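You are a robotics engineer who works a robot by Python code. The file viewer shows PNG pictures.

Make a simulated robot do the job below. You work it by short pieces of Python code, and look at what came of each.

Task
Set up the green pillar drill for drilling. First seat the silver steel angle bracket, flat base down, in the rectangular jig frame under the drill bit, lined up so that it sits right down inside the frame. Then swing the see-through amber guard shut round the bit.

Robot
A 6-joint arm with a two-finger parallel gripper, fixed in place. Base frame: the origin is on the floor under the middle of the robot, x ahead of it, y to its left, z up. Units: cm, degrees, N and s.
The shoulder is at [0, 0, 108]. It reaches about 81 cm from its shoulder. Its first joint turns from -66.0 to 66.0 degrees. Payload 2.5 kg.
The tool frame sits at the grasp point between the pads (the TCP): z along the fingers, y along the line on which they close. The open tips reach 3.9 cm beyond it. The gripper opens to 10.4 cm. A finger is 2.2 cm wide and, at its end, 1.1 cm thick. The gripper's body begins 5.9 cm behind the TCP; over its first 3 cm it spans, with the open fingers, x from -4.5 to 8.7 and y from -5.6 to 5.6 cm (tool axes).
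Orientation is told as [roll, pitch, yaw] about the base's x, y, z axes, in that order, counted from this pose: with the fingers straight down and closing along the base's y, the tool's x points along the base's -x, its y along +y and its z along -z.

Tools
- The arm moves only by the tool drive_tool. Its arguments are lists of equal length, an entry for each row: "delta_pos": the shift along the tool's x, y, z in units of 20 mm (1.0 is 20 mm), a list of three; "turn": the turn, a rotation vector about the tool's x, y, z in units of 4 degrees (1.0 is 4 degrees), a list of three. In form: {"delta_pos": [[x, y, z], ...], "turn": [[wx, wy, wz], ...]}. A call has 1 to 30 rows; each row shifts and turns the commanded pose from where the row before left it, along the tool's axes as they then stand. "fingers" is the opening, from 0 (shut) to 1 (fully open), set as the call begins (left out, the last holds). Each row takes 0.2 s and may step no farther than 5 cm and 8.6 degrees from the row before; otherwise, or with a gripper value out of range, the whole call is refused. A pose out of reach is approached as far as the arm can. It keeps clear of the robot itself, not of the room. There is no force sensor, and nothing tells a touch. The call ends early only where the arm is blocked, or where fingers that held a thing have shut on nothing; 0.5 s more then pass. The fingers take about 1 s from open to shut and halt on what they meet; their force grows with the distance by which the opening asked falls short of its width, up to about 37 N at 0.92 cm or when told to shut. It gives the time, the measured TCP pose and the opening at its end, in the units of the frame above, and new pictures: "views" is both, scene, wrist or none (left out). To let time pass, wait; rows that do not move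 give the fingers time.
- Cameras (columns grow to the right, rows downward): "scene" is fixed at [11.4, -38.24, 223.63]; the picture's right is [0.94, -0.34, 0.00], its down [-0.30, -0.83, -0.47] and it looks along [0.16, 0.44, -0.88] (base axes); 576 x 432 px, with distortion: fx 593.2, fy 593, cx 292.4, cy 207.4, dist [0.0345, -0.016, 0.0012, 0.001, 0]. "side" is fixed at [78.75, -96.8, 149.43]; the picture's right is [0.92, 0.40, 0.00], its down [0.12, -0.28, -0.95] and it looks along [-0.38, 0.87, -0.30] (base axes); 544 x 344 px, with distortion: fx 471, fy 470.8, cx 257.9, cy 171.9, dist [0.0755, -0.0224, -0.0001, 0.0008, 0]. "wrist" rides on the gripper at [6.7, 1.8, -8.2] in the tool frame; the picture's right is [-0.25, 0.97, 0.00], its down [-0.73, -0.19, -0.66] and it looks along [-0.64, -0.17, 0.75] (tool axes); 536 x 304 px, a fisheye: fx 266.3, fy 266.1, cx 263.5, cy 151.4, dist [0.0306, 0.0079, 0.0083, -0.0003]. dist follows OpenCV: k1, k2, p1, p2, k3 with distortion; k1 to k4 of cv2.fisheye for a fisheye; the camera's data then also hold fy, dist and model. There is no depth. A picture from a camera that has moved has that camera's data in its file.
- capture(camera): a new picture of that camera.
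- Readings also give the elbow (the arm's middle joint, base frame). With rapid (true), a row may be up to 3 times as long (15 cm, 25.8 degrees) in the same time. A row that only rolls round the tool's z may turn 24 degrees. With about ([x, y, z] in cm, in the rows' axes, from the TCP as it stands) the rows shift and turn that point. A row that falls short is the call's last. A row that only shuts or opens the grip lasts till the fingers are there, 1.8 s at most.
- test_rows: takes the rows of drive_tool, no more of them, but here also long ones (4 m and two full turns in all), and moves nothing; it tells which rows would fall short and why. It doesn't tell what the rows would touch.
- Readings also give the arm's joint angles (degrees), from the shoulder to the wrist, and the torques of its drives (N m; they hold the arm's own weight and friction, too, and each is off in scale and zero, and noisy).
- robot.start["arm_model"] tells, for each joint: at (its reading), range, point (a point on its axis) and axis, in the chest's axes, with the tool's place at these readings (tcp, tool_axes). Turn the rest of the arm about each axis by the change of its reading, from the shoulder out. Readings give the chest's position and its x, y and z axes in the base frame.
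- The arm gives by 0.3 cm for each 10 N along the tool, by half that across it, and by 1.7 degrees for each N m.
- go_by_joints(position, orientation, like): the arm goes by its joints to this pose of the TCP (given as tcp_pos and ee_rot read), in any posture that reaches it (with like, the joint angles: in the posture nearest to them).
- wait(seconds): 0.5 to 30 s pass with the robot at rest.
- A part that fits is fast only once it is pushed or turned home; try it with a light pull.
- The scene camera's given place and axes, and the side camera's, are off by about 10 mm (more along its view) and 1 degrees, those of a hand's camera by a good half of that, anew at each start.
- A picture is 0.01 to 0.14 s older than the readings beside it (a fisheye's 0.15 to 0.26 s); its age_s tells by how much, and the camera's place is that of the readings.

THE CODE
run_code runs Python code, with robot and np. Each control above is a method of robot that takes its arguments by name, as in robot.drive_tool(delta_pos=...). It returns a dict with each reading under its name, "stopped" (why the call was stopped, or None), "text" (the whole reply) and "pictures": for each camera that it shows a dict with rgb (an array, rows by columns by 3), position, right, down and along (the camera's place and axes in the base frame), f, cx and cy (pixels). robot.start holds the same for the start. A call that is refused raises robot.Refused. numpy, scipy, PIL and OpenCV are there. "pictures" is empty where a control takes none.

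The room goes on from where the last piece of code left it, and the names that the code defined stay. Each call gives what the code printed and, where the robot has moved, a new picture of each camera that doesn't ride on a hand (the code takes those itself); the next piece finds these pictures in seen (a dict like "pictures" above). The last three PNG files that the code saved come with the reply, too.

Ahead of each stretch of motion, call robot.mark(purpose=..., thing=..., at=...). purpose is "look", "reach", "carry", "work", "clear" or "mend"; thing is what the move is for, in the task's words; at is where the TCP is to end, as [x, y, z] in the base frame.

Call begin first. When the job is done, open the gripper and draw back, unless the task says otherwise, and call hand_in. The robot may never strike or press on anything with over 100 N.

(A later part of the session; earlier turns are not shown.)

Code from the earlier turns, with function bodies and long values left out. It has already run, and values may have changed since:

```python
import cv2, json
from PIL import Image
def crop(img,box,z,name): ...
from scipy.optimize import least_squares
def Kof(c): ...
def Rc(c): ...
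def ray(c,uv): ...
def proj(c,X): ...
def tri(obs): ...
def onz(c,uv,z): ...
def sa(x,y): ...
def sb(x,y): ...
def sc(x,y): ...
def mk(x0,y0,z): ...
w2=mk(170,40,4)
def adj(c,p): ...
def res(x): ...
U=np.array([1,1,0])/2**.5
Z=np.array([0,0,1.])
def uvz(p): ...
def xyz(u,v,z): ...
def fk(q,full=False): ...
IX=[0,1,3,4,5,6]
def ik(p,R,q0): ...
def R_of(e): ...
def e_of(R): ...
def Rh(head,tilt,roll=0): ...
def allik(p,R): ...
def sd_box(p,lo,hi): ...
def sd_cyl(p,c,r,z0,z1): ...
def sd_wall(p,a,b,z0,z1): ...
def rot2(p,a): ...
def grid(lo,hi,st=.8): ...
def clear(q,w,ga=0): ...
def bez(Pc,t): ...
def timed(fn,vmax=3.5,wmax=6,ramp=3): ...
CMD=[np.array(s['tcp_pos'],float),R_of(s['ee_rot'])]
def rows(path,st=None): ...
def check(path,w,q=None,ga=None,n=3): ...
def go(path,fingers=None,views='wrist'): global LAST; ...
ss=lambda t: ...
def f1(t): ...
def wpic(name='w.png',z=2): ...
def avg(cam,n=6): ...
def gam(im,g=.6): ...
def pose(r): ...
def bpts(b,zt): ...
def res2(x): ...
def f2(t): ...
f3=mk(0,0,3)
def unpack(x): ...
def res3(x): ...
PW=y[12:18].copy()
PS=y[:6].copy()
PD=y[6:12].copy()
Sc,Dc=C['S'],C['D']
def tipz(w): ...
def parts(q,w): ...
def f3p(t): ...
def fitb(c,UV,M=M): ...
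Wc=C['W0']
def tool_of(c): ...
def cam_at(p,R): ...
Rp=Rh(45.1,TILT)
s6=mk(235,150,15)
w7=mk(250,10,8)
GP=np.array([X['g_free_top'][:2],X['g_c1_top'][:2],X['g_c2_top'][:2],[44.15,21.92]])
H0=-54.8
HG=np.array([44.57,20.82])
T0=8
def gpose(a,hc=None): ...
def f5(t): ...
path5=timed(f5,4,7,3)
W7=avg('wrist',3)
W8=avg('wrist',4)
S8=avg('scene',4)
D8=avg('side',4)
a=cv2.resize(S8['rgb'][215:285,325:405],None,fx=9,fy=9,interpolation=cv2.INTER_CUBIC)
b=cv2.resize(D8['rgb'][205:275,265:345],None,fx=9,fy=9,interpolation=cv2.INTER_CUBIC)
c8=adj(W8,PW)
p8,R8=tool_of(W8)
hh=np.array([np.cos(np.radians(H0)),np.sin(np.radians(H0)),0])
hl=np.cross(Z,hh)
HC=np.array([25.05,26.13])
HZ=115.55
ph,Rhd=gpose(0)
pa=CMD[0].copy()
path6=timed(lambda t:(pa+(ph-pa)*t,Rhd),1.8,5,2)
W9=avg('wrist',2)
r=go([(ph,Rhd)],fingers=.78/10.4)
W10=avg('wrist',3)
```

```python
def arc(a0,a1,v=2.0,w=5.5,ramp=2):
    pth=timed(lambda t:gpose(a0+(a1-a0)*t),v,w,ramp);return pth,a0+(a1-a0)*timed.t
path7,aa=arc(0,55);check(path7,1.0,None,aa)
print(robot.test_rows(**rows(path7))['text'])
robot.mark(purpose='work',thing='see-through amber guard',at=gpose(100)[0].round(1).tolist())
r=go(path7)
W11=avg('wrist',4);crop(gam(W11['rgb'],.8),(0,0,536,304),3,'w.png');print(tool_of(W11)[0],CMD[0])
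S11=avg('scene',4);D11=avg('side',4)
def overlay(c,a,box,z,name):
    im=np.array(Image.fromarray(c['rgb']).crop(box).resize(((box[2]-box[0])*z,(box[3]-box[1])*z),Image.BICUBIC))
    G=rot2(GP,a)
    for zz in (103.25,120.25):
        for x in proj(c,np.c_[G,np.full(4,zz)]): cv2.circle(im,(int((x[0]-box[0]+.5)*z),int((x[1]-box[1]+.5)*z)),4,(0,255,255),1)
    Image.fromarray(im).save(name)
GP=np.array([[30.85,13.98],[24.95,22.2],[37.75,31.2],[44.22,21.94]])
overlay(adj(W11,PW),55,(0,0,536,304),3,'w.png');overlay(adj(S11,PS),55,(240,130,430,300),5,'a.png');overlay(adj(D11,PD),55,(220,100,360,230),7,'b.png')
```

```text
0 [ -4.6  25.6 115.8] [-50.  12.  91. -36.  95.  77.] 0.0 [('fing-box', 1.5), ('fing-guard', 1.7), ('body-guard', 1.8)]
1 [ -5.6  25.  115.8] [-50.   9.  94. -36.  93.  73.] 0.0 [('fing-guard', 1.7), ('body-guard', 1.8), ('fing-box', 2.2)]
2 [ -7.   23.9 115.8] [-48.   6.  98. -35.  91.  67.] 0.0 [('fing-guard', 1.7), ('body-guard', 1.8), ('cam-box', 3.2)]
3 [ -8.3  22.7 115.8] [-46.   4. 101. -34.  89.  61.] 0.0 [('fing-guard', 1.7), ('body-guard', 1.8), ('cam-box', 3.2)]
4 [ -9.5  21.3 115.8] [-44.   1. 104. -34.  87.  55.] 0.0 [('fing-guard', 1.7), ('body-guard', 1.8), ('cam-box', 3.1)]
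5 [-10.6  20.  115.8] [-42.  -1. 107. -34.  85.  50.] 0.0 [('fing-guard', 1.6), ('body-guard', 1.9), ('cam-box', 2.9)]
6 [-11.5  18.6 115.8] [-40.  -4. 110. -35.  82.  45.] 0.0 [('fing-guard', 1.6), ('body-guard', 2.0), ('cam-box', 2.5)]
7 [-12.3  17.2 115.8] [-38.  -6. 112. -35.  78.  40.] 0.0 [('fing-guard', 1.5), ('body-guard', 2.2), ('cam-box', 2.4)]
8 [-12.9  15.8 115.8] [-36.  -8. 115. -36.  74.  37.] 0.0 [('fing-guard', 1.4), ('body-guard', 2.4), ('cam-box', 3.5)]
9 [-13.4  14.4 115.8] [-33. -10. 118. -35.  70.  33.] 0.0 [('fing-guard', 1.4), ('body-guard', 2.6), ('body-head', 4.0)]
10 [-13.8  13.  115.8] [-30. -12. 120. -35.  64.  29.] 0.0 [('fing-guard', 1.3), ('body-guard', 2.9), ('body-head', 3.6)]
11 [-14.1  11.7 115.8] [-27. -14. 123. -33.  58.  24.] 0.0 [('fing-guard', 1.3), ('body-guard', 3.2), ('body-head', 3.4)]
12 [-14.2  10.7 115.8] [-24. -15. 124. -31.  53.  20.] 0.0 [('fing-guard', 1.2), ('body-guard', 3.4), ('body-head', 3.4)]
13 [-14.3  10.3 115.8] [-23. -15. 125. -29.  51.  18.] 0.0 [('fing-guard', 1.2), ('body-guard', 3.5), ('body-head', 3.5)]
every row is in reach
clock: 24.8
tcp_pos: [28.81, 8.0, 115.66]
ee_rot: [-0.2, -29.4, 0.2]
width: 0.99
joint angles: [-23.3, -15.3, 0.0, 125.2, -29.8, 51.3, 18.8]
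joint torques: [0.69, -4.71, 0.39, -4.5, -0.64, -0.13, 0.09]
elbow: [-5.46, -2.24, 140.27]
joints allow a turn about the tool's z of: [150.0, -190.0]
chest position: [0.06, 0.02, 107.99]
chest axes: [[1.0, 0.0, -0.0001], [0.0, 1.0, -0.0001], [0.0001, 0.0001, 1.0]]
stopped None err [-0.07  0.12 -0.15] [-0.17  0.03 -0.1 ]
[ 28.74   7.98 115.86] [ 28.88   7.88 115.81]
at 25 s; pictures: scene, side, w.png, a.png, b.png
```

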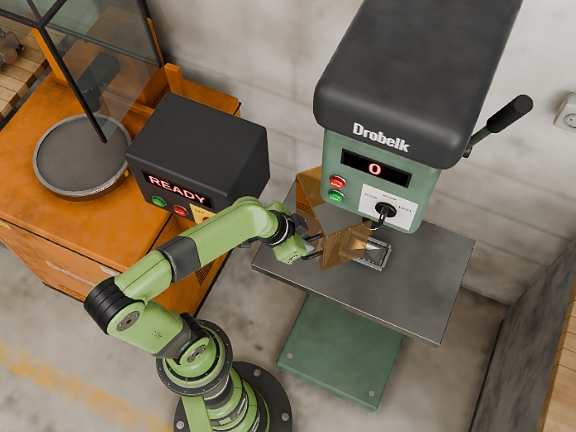

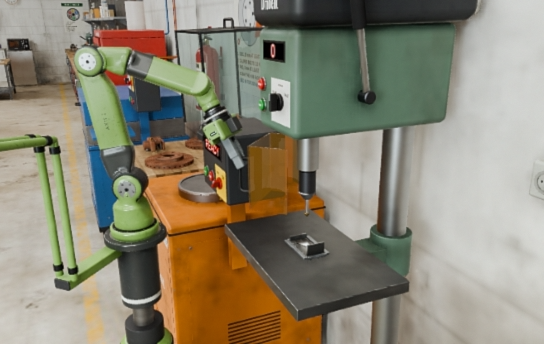

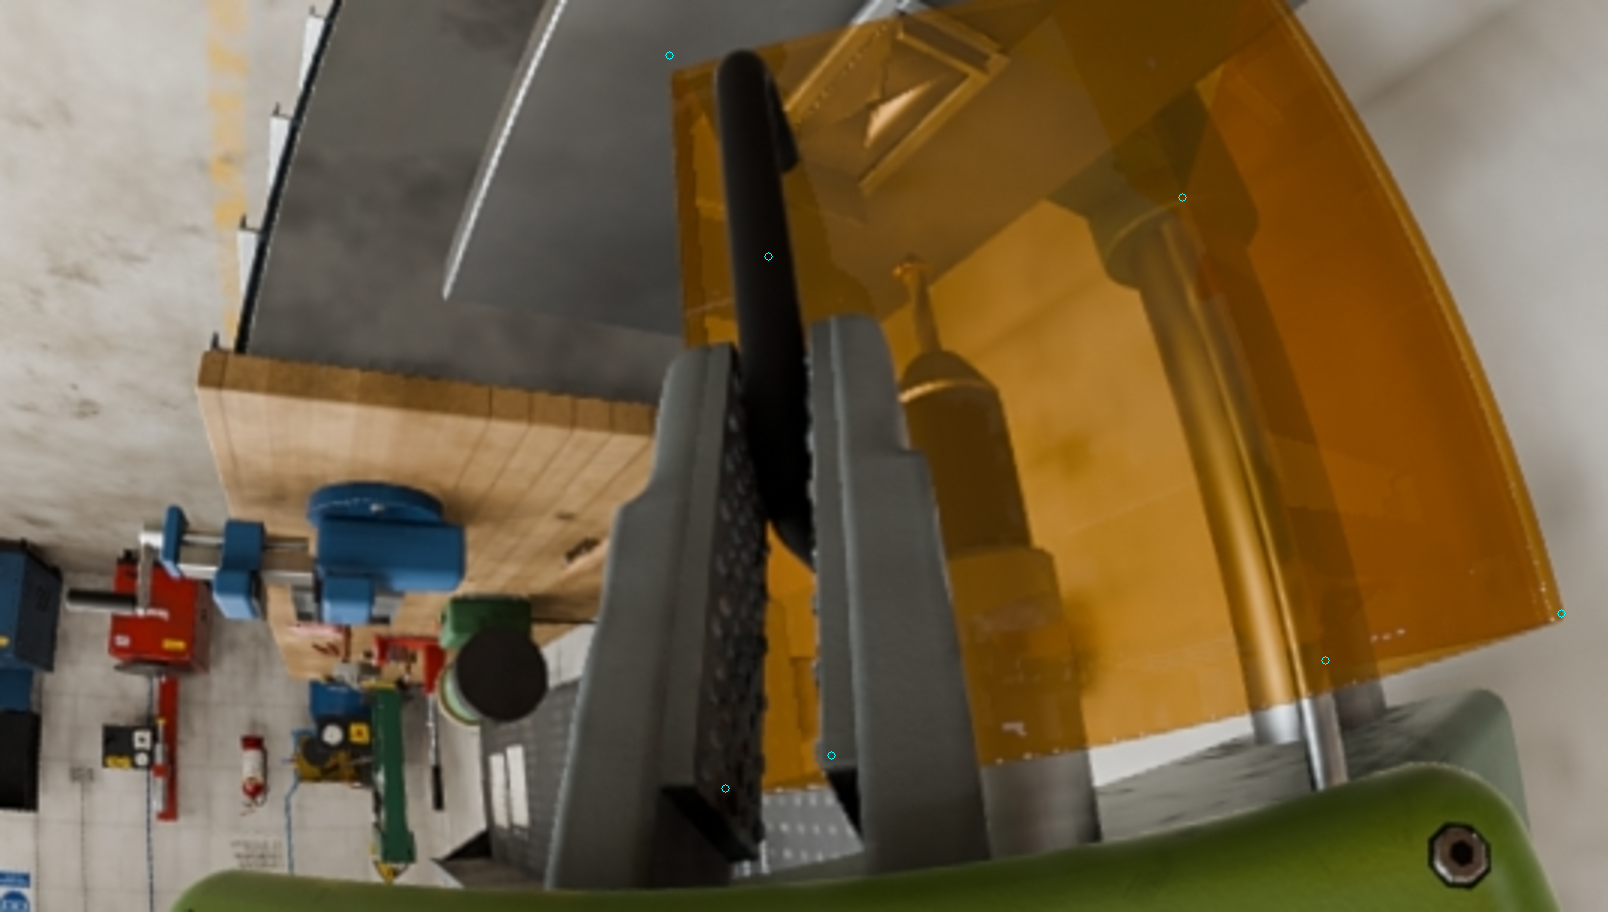

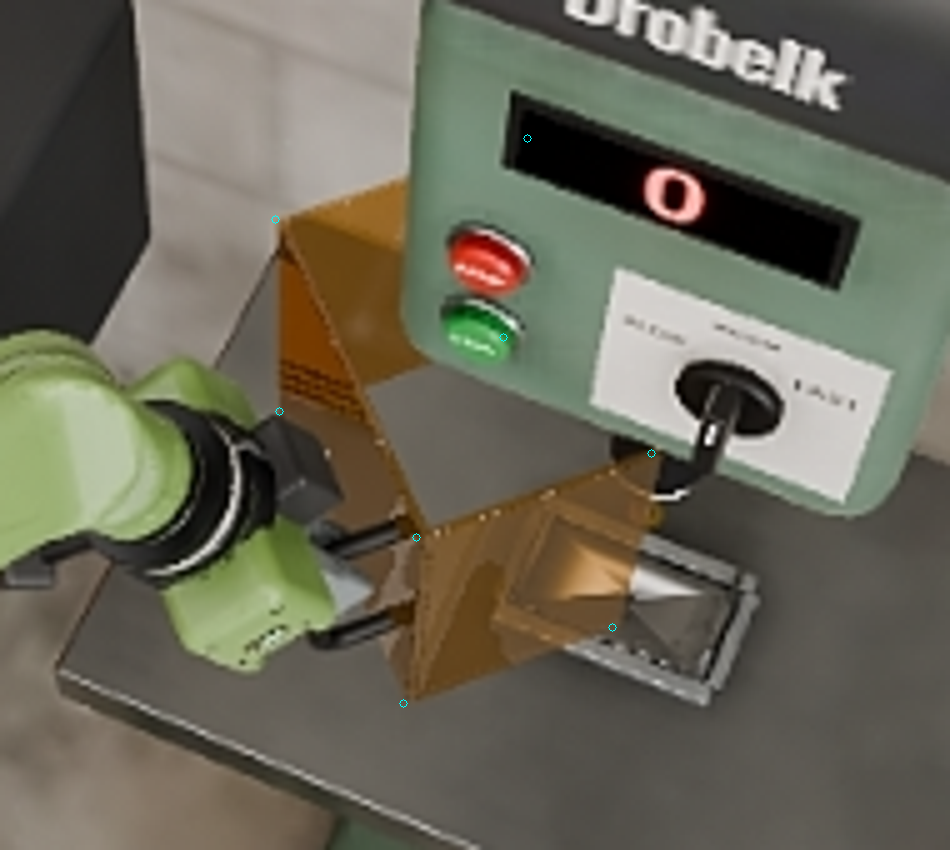

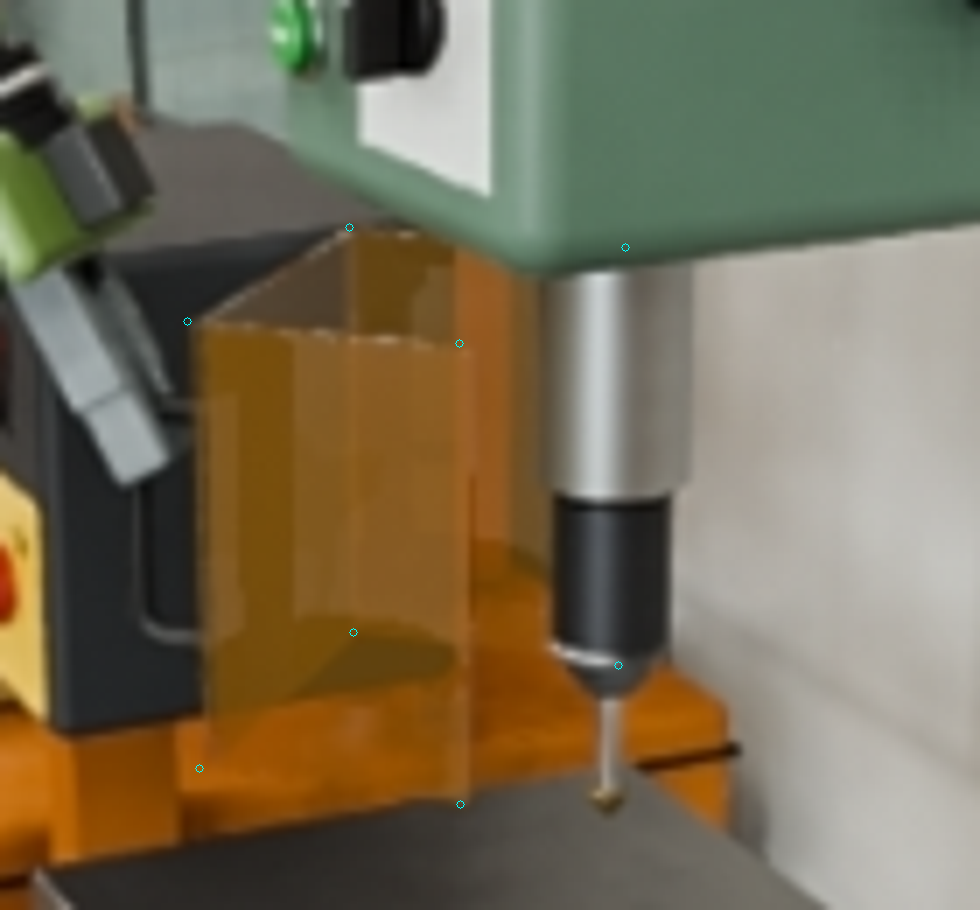

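```python
sg=mk(240,130,5);dg=mk(220,100,7);c11=adj(W11,PW)
GO0=[(Sc,0,1,sa(247,374)),(Sc,0,0,sa(246,521)),(Sc,1,1,sa(86,280)),(Sc,1,0,sa(100,434)),(Sc,2,1,sa(252,79)),(Dc,0,1,sb(226,137)),(Dc,0,0,sb(232,441)),(Dc,1,1,sb(190,102)),(Dc,1,0,sb(194,380)),
(Wc,0,1,w2(182,576)),(Wc,1,1,w2(427,350)),(Wc,1,0,w2(411,68)),(Wc,2,1,w2(806,624)),(c8,1,0,f3(727,121)),(c8,2,1,f3(1526,405)),(c8,2,0,f3(1194,36)),(c8,0,1,f3(833,752))]
GO1=[(Sc,2,1,sg(280,220)),(Sc,1,1,sg(428,537)),(Sc,1,0,sg(415,703)),(Sc,0,0,sg(625,626)),(Sc,0,1,sg(660,450)),(Dc,1,1,dg(197,323)),(Dc,0,1,dg(472,345)),(Dc,0,0,dg(470,805)),(Dc,2,1,dg(352,229)),(c11,1,0,f3(671,73)),(c11,2,1,f3(1565,621))]
def gres(x,sets):
    global HG
    HG=x[:2];G=x[2:8].reshape(3,2);zz=x[8:10];r_=[]
    for a,O in zip([0]+list(x[10:]),sets):
        g=rot2(G,a)
        for c,i,t,uv in O: r_+=list(proj(c,np.r_[g[i],zz[t]])[0]-uv)
    return np.r_[r_,(HG-[44.57,20.82])/.5]
HG_old=np.array([44.57,20.82])
so=least_squares(gres,np.r_[HG_old,GP[:3].ravel(),103.25,120.25,55],args=([GO0,GO1],));print(so.x,np.abs(so.fun).max(),np.sqrt(np.diag(np.linalg.inv(so.jac.T@so.jac)))*.6)
HG=so.x[:2].copy();GP[:3]=so.x[2:8].reshape(3,2);a1=so.x[10]
d=GP[2]-GP[1];print('open panel dir',np.degrees(np.arctan2(d[1],d[0])))
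p,R=CMD;piv=p+.3*R[:,2];print('pivot in guard frame',rot2(piv[:2],-a1),HC,(rot2(piv[:2],-a1)-HC)@hh[:2],(rot2(piv[:2],-a1)-HC)@hl[:2])
print(uvz(np.c_[rot2(GP,100),np.zeros(4)]))
```

```text
[ 44.38  21.    30.76  13.99  24.92  22.19  37.74  31.3  103.31 120.31  56.57] 1.6344416232512629 [0.07 0.06 0.04 0.05 0.03 0.03 0.05 0.03 0.06 0.02 0.32]
open panel dir 35.39354924348782
pivot in guard frame [24.97 26.59] [25.05 26.13] -0.4199261656773148 0.19773182069053372
[[ 3.92 -6.6   0.  ]
 [-6.15 -6.67  0.  ]
 [-6.26  9.05  0.  ]
 [ 5.13  9.    0.  ]]
at 25 s; pictures: none, as the robot has not moved
```

```python
hc0=rot2(piv[:2],-a1);hc1=np.array([25.05,26.13])-.25*hh[:2]+.03*hl[:2]
def g2(t,a2=100.3):
    a=a1+(a2-a1)*t;k=ss(t*1.5);an=55+(100-55)*t
    R=Rh(H0+a-(a1-55)*(1-k),T0+(55-T0)*ss((an-15)/85));return np.r_[rot2(hc0+(hc1-hc0)*k,a),HZ]-.3*R[:,2],R
path8=timed(g2,1.7,5,3);check(path8,1.0,None,a1+(100.3-a1)*timed.t)
print(robot.test_rows(**rows(path8))['text'])
robot.mark(purpose='work',thing='see-through amber guard',at=path8[-1][0].round(1).tolist())
r=go(path8)
W12=avg('wrist',4);print(tool_of(W12)[0],CMD[0])
S12=avg('scene',4);D12=avg('side',4)
overlay(adj(W12,PW),99.6,(0,0,536,304),3,'w.png');overlay(adj(S12,PS),99.6,(280,150,450,300),6,'a.png');overlay(adj(D12,PD),99.6,(230,100,370,230),7,'b.png')
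```

```text
0 [-14.3  10.  115.8] [-22. -16. 126. -28.  49.  16.] 0.0 [('fing-guard', 1.5), ('body-head', 3.6), ('body-guard', 3.8)]
1 [-14.3   9.3 115.8] [-20. -16. 127. -26.  46.  13.] 0.0 [('fing-guard', 1.4), ('body-head', 3.7), ('body-guard', 3.9)]
2 [-14.3   8.3 115.8] [-16. -17. 128. -20.  41.   6.] 0.0 [('fing-guard', 1.4), ('body-head', 4.0), ('body-guard', 4.1)]
3 [-14.3   7.1 115.8] [-11. -17. 130. -10.  35.  -7.] 0.0 [('fing-guard', 1.3), ('body-head', 4.3), ('body-guard', 4.4)]
4 [-14.2   5.8 115.8] [ -5. -16. 131.   5.  31. -25.] 0.0 [('fing-guard', 1.3), ('body-head', 4.6), ('body-guard', 4.7)]
5 [-13.9   4.4 115.8] [  1. -15. 131.  22.  29. -48.] 0.0 [('fing-guard', 1.2), ('body-head', 4.9), ('body-knobs', 5.0)]
6 [-13.6   3.1 115.8] [  6. -12. 131.  38.  31. -71.] 0.0 [('fing-guard', 1.2), ('body-head', 5.0), ('body-guard', 5.3)]
7 [-13.2   1.8 115.8] [ 11.  -9. 130.  49.  36. -89.] 0.0 [('fing-guard', 1.2), ('body-head', 5.1), ('body-guard', 5.5)]
8 [-12.7   0.4 115.7] [  14.   -6.  128.   55.   42. -103.] 0.0 [('fing-guard', 1.1), ('body-head', 5.0), ('body-knobs', 5.7)]
9 [-12.   -1.  115.7] [  17.   -2.  125.   57.   48. -113.] 0.0 [('fing-guard', 1.1), ('body-head', 4.8), ('body-knobs', 5.7)]
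10 [-11.2  -2.4 115.7] [  19.    3.  121.   56.   55. -120.] 0.0 [('fing-guard', 1.1), ('body-head', 4.4), ('body-knobs', 5.6)]
11 [-10.5  -3.4 115.7] [  20.    6.  117.   54.   59. -123.] 0.0 [('fing-guard', 1.1), ('body-head', 4.0), ('fing-quill', 5.4)]
12 [-10.   -4.  115.7] [  21.    9.  115.   52.   62. -125.] 0.0 [('fing-guard', 1.1), ('body-head', 3.6), ('fing-quill', 5.1)]
13 [ -9.7  -4.4 115.7] [  21.   10.  113.   51.   63. -125.] 0.0 [('fing-guard', 1.1), ('body-head', 3.4), ('fing-quill', 5.0)]
every row is in reach
clock: 27.9
tcp_pos: [42.45, 0.64, 115.56]
ee_rot: [0.0, -54.6, 45.3]
width: 0.99
joint angles: [20.8, 9.9, 0.0, 113.1, 50.7, 63.1, -125.0]
joint torques: [-1.46, -9.61, 0.49, -6.43, 1.5, 1.12, -0.07]
elbow: [7.79, -2.89, 139.68]
joints allow a turn about the tool's z of: [290.0, -40.0]
chest position: [0.05, 0.0, 107.99]
chest axes: [[1.0, 0.0, 0.0], [0.0, 1.0, 0.0001], [0.0, -0.0001, 1.0]]
stopped None err [ 0.03 -0.09 -0.16] [-0.28  0.28 -0.2 ]
[ 42.44   0.55 115.66] [ 42.42   0.73 115.72]
at 28 s; pictures: scene, side, w.png, a.png, b.png
```

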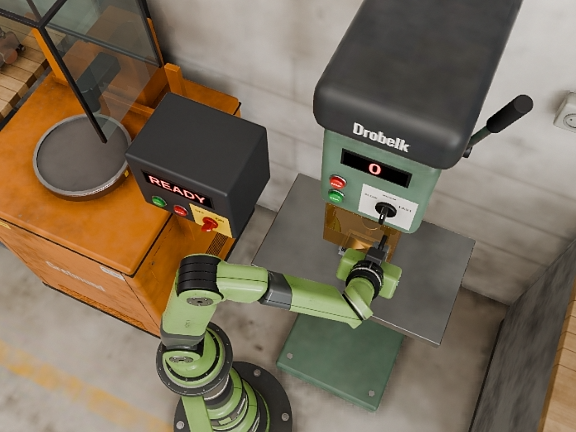

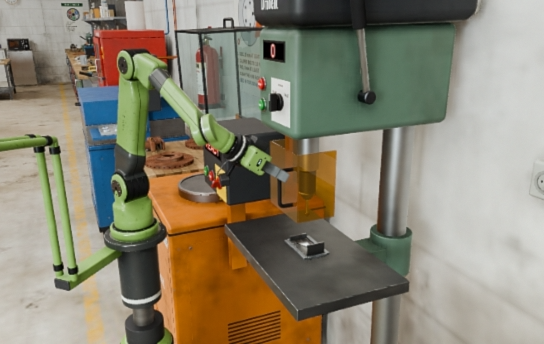

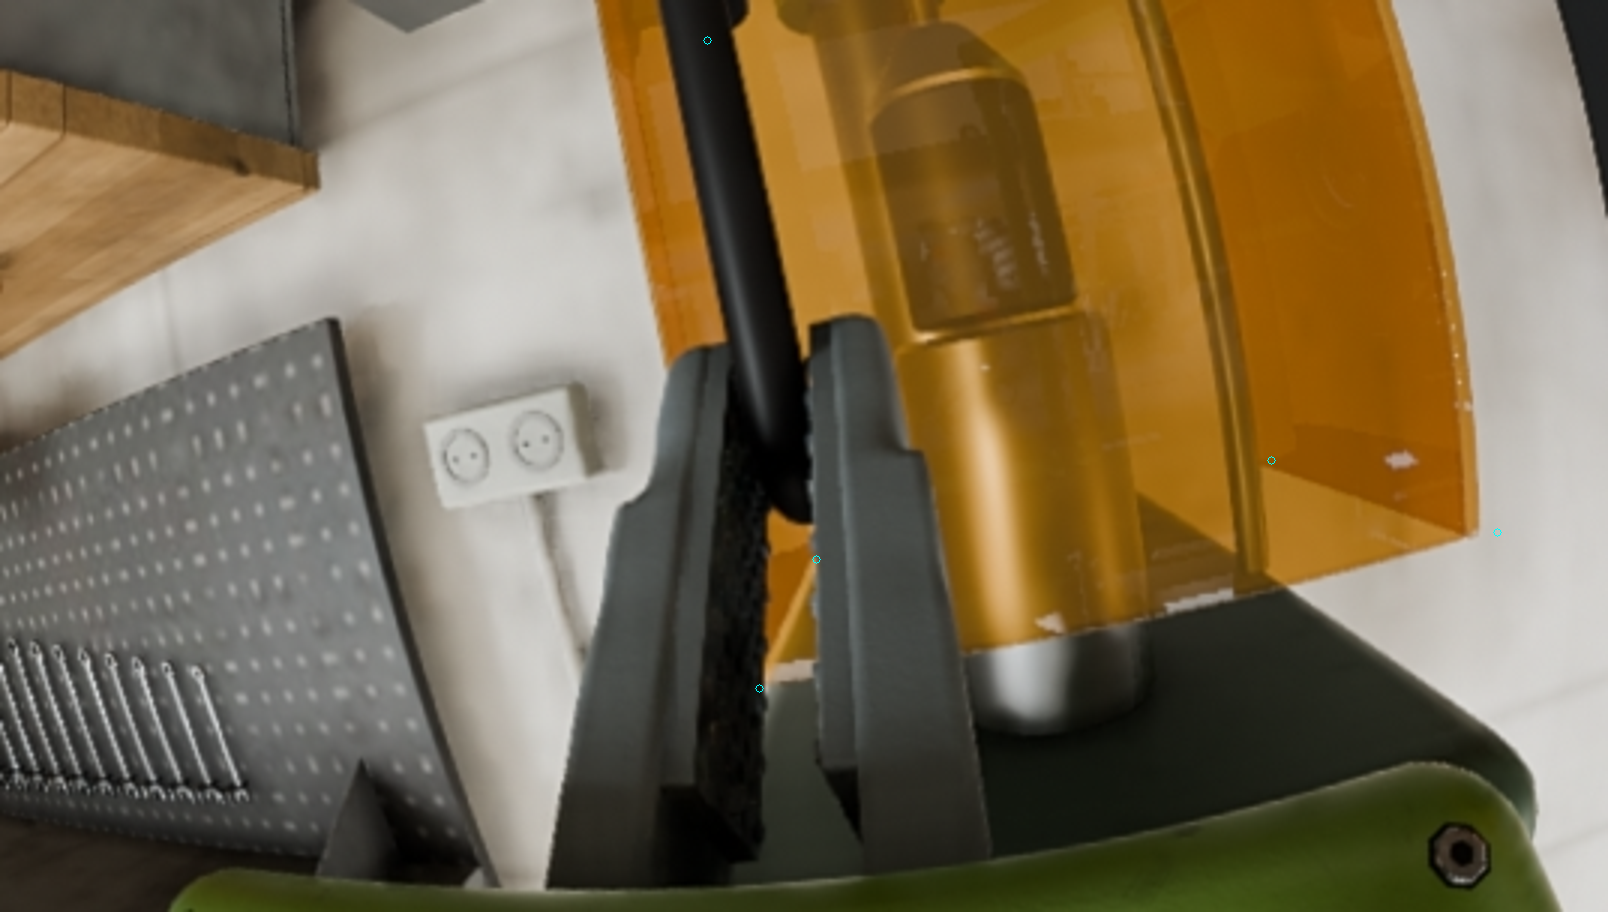

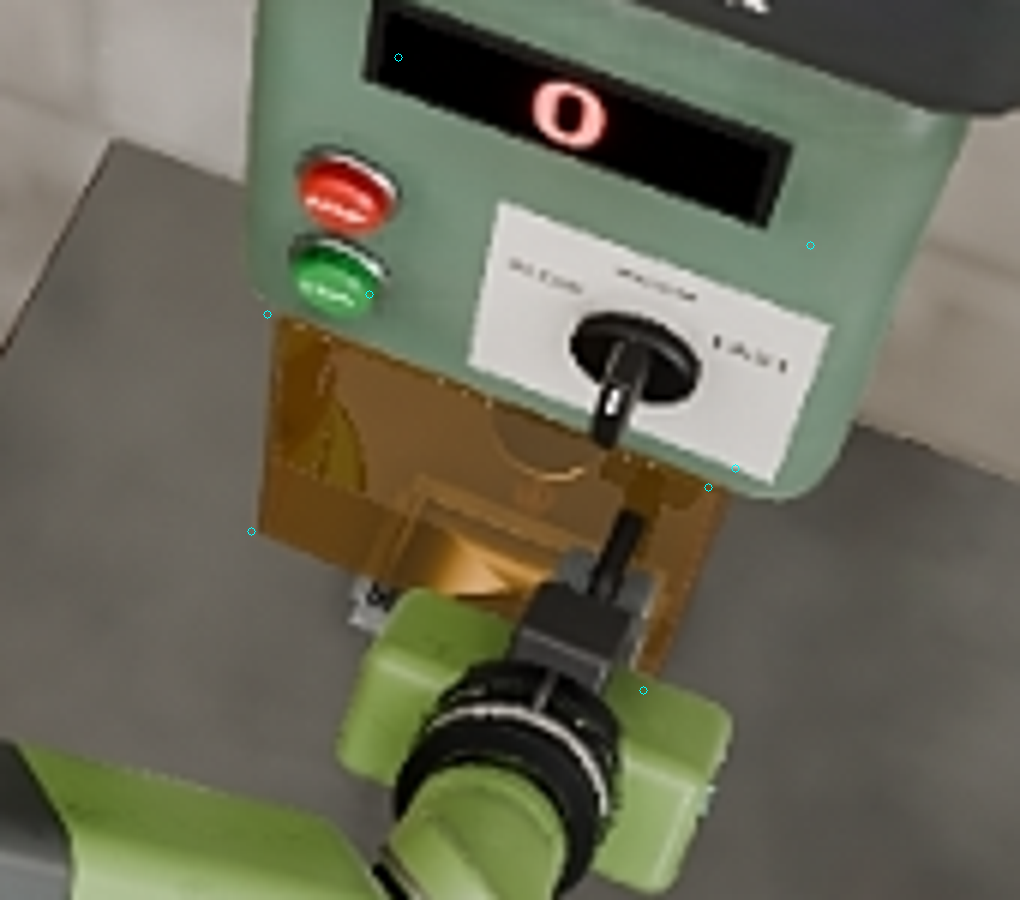

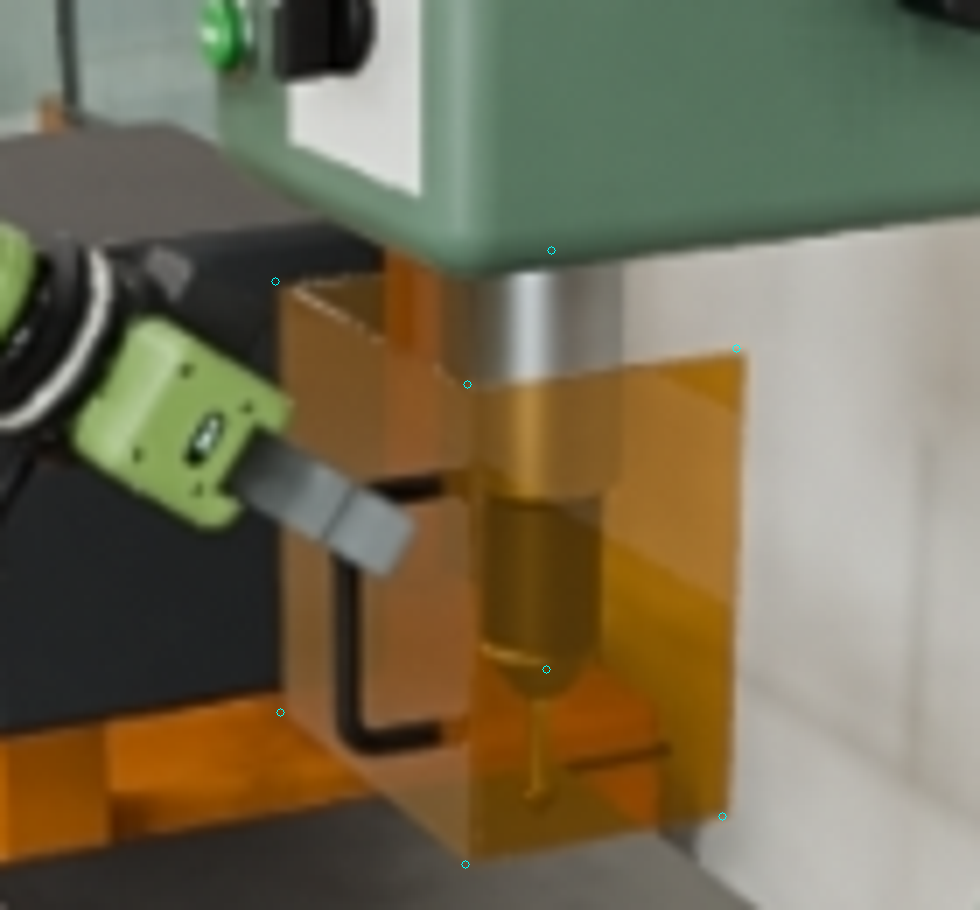

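```python
sh=mk(280,150,6);dh=mk(230,100,7);c12=adj(W12,PW)
GO2=[(Sc,2,1,sh(276,316)),(Sc,2,0,sh(256,533)),(Sc,1,1,sh(728,488)),(Dc,2,1,dh(281,284)),(Dc,1,1,dh(476,386)),(Dc,0,1,dh(748,350)),(Dc,0,0,dh(730,818)),(Dc,1,0,dh(471,864)),(c12,2,1,f3(1478,535))]
HGk=HG.copy()
so2=least_squares(gres,np.r_[so.x,101],args=([GO0,GO1,GO2],));print(so2.x,np.abs(so2.fun).max());print(so2.fun[-20:])
HG=so2.x[:2].copy();G=rot2(so2.x[2:8].reshape(3,2),so2.x[11]);print(uvz(np.c_[G,np.zeros(3)]))
for c,i,t,uv in GO2: print(i,t,uvz(onz(c,uv,[103.3,120.3][t])))
print('W top edge',[uvz(onz(c12,f3(*u),120.3)) for u in ((775,683),(970,656),(1170,614),(1478,535))])
crop(S12['rgb'],(315,190,415,260),12,'a.png')
# gravity model from the unloaded readings
Qs=np.array([[-51.6,3,0,67.9,-54.1,140.3,-2.6],[1.2,29.7,0,108.1,-47.2,14.8,52.6],[3.4,42.3,0,93.4,-39.4,15.8,42.8],[3.7,42.7,0,93.7,-40.4,15.1,44.1],[1.5,38,0,104.4,55.3,31.3,-109.7],[-50.7,11.9,0,80.5,-42.8,108.9,70.7],[-50.7,12.6,0,89.8,-36.7,95.5,78.3]])
Ts=np.array([[.28,-6.47,.38,-4.12,-.08,-.03,-.03],[.16,-10.95,.42,-4.18,-.28,-.46,.01],[.43,-12.96,.43,-4.33,-.11,-.42,-.05],[.35,-13.21,.42,-3.92,-.27,-.51,0],[.18,-12.19,.42,-3.57,.23,.12,-.03],[.52,-8.9,.45,-4.29,-.28,-.03,-.06],[.64,-8.95,.41,-4.56,-.19,-.11,-.02]])
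def feats(q):
    p,R,fr=fk(q,1);return np.array([fr[3][2],fr[5][2],p[2],10*R[2,0]])/100
def reg(q):
    q=np.array(q,float);return np.c_[np.array([(feats(q+np.eye(7)[i]*.01)-feats(q))/np.radians(.01) for i in IX]),np.eye(6)]
A=np.vstack([reg(q) for q in Qs]);th=np.linalg.lstsq(A,Ts[:,IX].ravel(),rcond=None)[0];print('rms',np.std(A@th-Ts[:,IX].ravel()))
def force(q,T):
    q=np.array(q,float);e=np.array(T)[IX]-reg(q)@th;J=np.array([(fk(q+np.eye(7)[i]*.01)[0]-fk(q)[0])/100/np.radians(.01) for i in IX])
    F=np.linalg.lstsq(J,e,rcond=None)[0];rv=fk(q)[0][:2]-HG;rv/=np.linalg.norm(rv);print('F by hand',F,'closing',round(F[:2]@[-rv[1],rv[0]],1),'radial',round(F[:2]@rv,1),J@F-e)
force(r['joint angles'],r['joint torques']);force([-23.3,-15.3,0,125.2,-29.8,51.3,18.8],[.69,-4.71,.39,-4.5,-.64,-.13,.09])
```

```text
[ 44.56  21.06  30.78  13.98  24.91  22.18  37.74  31.31 103.33 120.29  55.9  100.1 ] 2.4150517070437445
[ 0.27 -0.16  0.83 -0.23 -0.96 -0.6   0.09 -0.3   0.54 -0.23 -0.07 -0.29  0.36 -0.43  0.79  0.06  0.99  0.52 -0.02  0.49]
[[ 4.09 -6.85  0.  ]
 [-6.   -6.97  0.  ]
 [-6.14  8.78  0.  ]]
2 1 [ -6.21   8.81 120.3 ]
2 0 [ -6.27   8.93 103.3 ]
1 1 [ -6.06  -7.18 120.3 ]
2 1 [ -6.29   8.5  120.3 ]
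1 1 [ -6.19  -7.08 120.3 ]
0 1 [  3.97  -7.08 120.3 ]
0 0 [  3.91  -6.98 103.3 ]
1 0 [ -6.12  -6.8  103.3 ]
2 1 [ -6.     8.82 120.3 ]
W top edge [array([ -5.96,  -6.33, 120.3 ]), array([ -6.13,  -2.49, 120.3 ]), array([ -6.02,   1.49, 120.3 ]), array([ -6.  ,   8.82, 120.3 ])]
rms 0.12007872849582017
F by hand [4.48 4.3  3.89] closing 4.0 radial -4.8 [ 0.03 -0.01  0.11  0.24 -0.02  0.04]
F by hand [-2.69 -2.17  1.25] closing -0.0 radial 3.5 [ 0.09  0.02 -0.04  0.18  0.03 -0.12]
at 28 s; pictures: a.png
```

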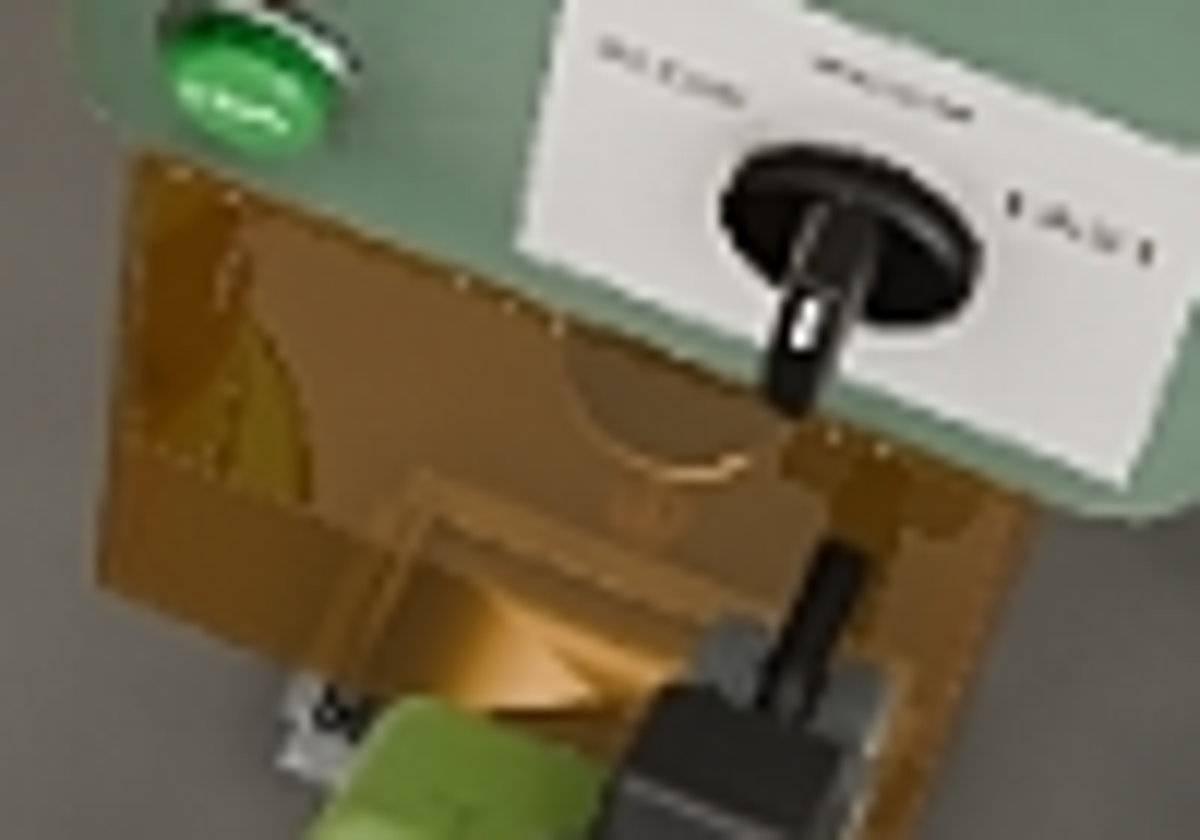

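```python
pa,Ra=CMD[0].copy(),CMD[1].copy();pe=pa-12*U+2*Z
path9=timed(lambda t:(pa+(pe-pa)*t,Ra),3,5,2);check(path9,10.4,None,[100.1]*len(path9))
t=robot.test_rows(**rows(path9))['text'];print(t);assert 'every row is in reach' in t
robot.mark(purpose='clear',thing='see-through amber guard',at=pe.round(1).tolist())
r=go([(pa,Ra)],fingers=2.4/10.4);assert r['width']>2
r=go(path9,fingers=1.0)
W13=avg('wrist',4);S13=avg('scene',4);D13=avg('side',4)
overlay(adj(W13,PW),100.1,(0,0,536,304),3,'w.png');overlay(adj(S13,PS),100.1,(280,150,450,300),6,'a.png');overlay(adj(D13,PD),100.1,(230,100,370,280),6,'b.png')
```

```text
0 [-10.5  -4.4 115.9] [  22.    9.  114.   50.   64. -126.] 0.0 [('fing-guard', 0.6), ('fing-quill', 4.0), ('body-head', 4.1)]
1 [-12.1  -4.4 116.1] [  25.    8.  114.   48.   67. -127.] 0.0 [('fing-guard', 2.2), ('body-head', 5.6), ('fing-quill', 5.6)]
2 [-14.5  -4.4 116.5] [  29.    7.  115.   45.   71. -130.] 0.0 [('fing-guard', 4.6), ('body-knobs', 7.2), ('body-head', 7.9)]
3 [-16.9  -4.4 116.9] [  33.    5.  116.   42.   76. -133.] 0.0 [('fing-guard', 7.0), ('body-knobs', 8.7), ('fing-head', 9.5)]
4 [-19.3  -4.4 117.3] [  38.    4.  116.   38.   80. -136.] 0.0 [('fing-guard', 9.4), ('fing-head', 10.6), ('body-knobs', 10.6)]
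5 [-20.9  -4.4 117.6] [  41.    4.  116.   36.   84. -138.] 0.0 [('fing-guard', 11.0), ('fing-head', 11.5), ('body-knobs', 12.0)]
6 [-21.7  -4.4 117.7] [  42.    4.  116.   35.   85. -139.] 0.0 [('fing-guard', 11.8), ('fing-head', 12.0), ('body-knobs', 12.7)]
every row is in reach
clock: 28.7
tcp_pos: [42.3, 0.74, 115.82]
ee_rot: [0.0, -55.0, 45.4]
width: 2.4
joint angles: [20.5, 9.8, 0.0, 113.1, 51.1, 62.9, -124.9]
joint torques: [0.44, -7.85, 0.39, -4.25, 0.74, 0.44, -0.06]
elbow: [7.53, -2.99, 140.16]
joints allow a turn about the tool's z of: [290.0, -40.0]
chest position: [0.05, 0.01, 107.99]
chest axes: [[1.0, 0.0, 0.0], [0.0, 1.0, 0.0], [0.0, 0.0, 1.0]]
stopped None err [-0.12  0.01  0.1 ] [-0.   0.  -0.1]
clock: 30.5
tcp_pos: [33.61, -7.68, 117.71]
ee_rot: [0.1, -55.1, 45.3]
width: 10.35
joint angles: [42.6, 3.5, 0.0, 116.4, 34.8, 85.4, -139.0]
joint torques: [-0.09, -6.97, 0.4, -4.04, 0.81, 0.46, 0.01]
elbow: [3.65, -3.44, 140.85]
joints allow a turn about the tool's z of: [310.0, -30.0]
chest position: [0.05, 0.01, 107.99]
chest axes: [[1.0, 0.0, 0.0], [0.0, 1.0, 0.0], [0.0, 0.0, 1.0]]
stopped None err [-0.33  0.08 -0.01] [ 0.11 -0.03 -0.12]
at 31 s; pictures: scene, side, w.png, a.png, b.png
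```

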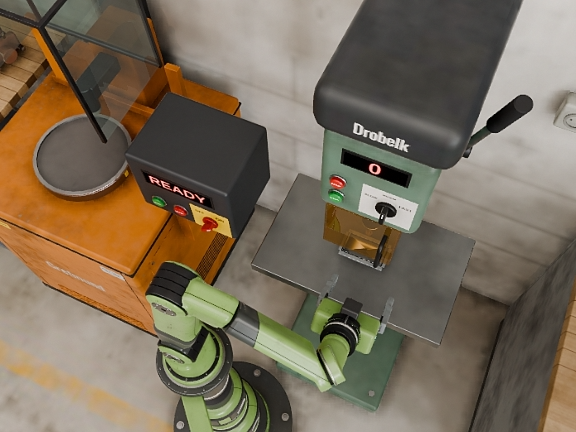

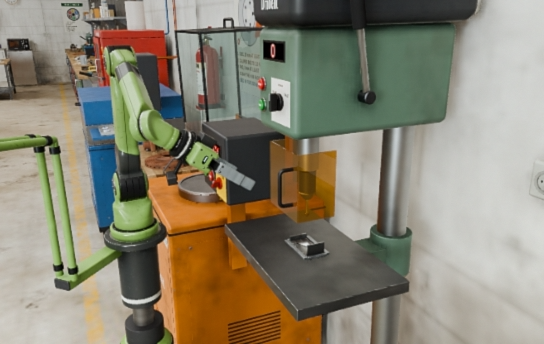

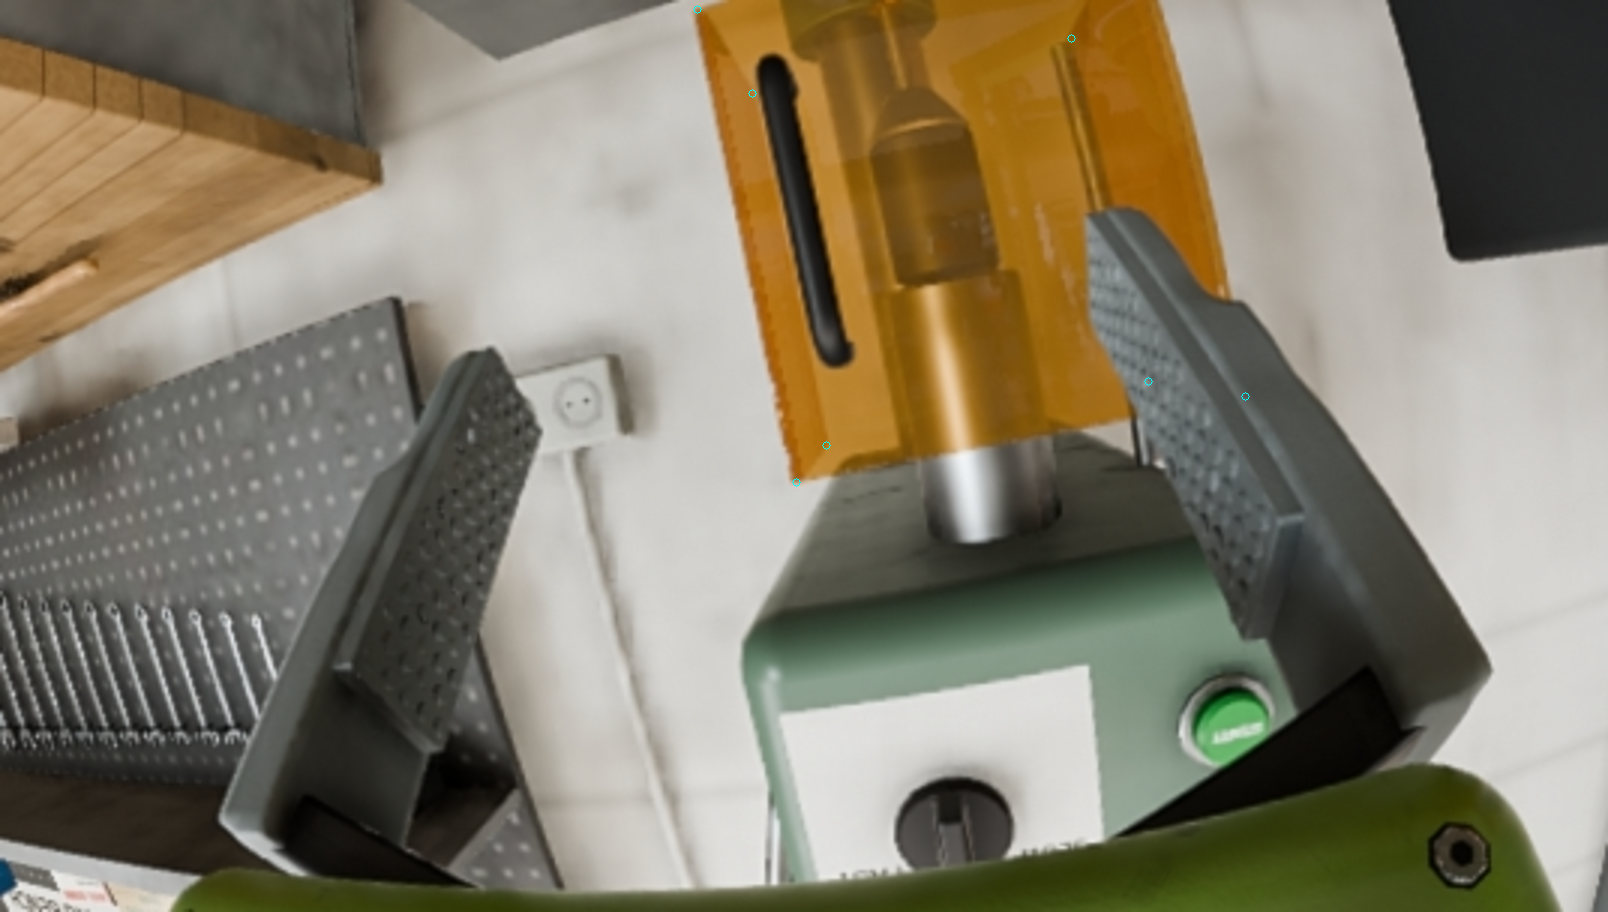

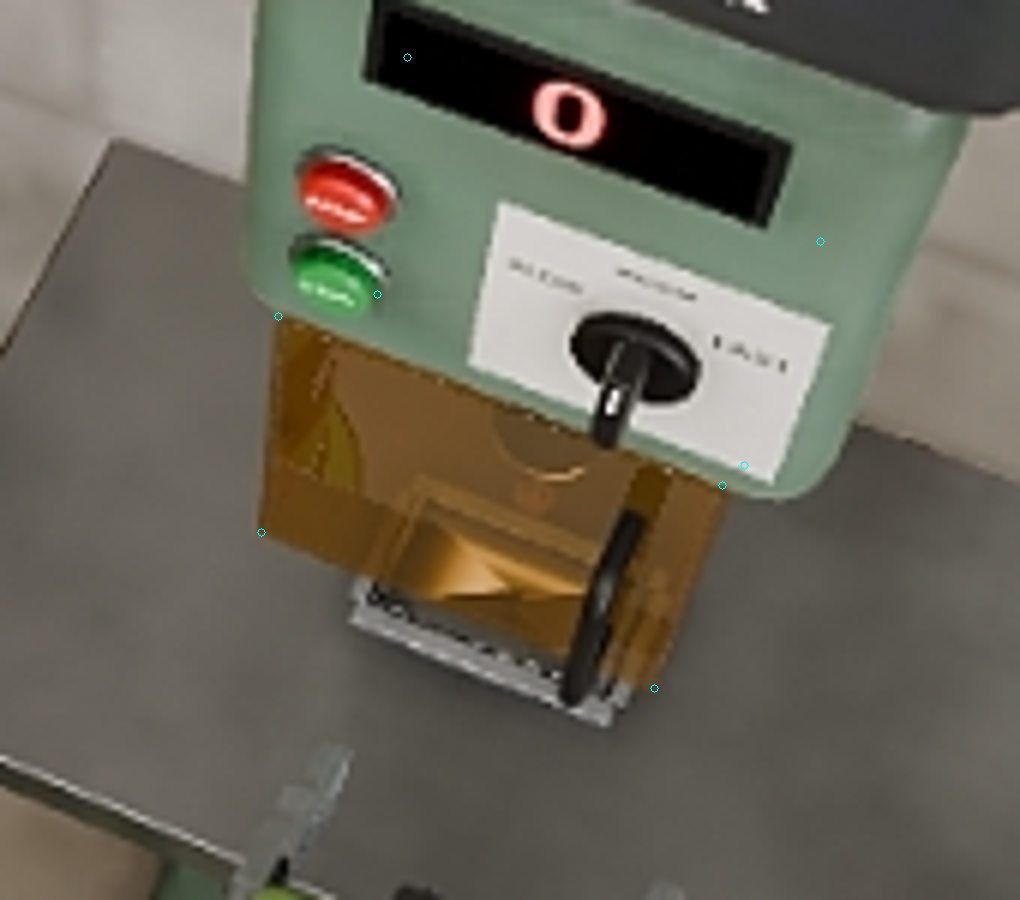

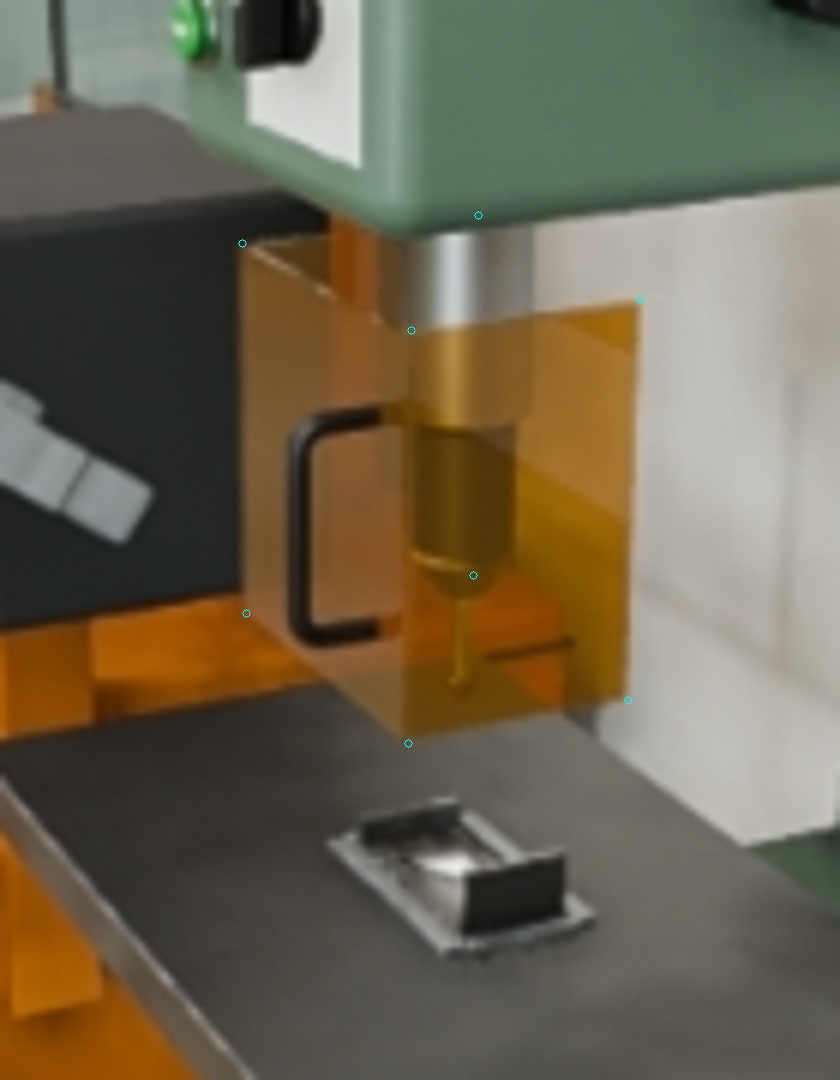

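Request:
hand_in()

```text
Handed in.
```

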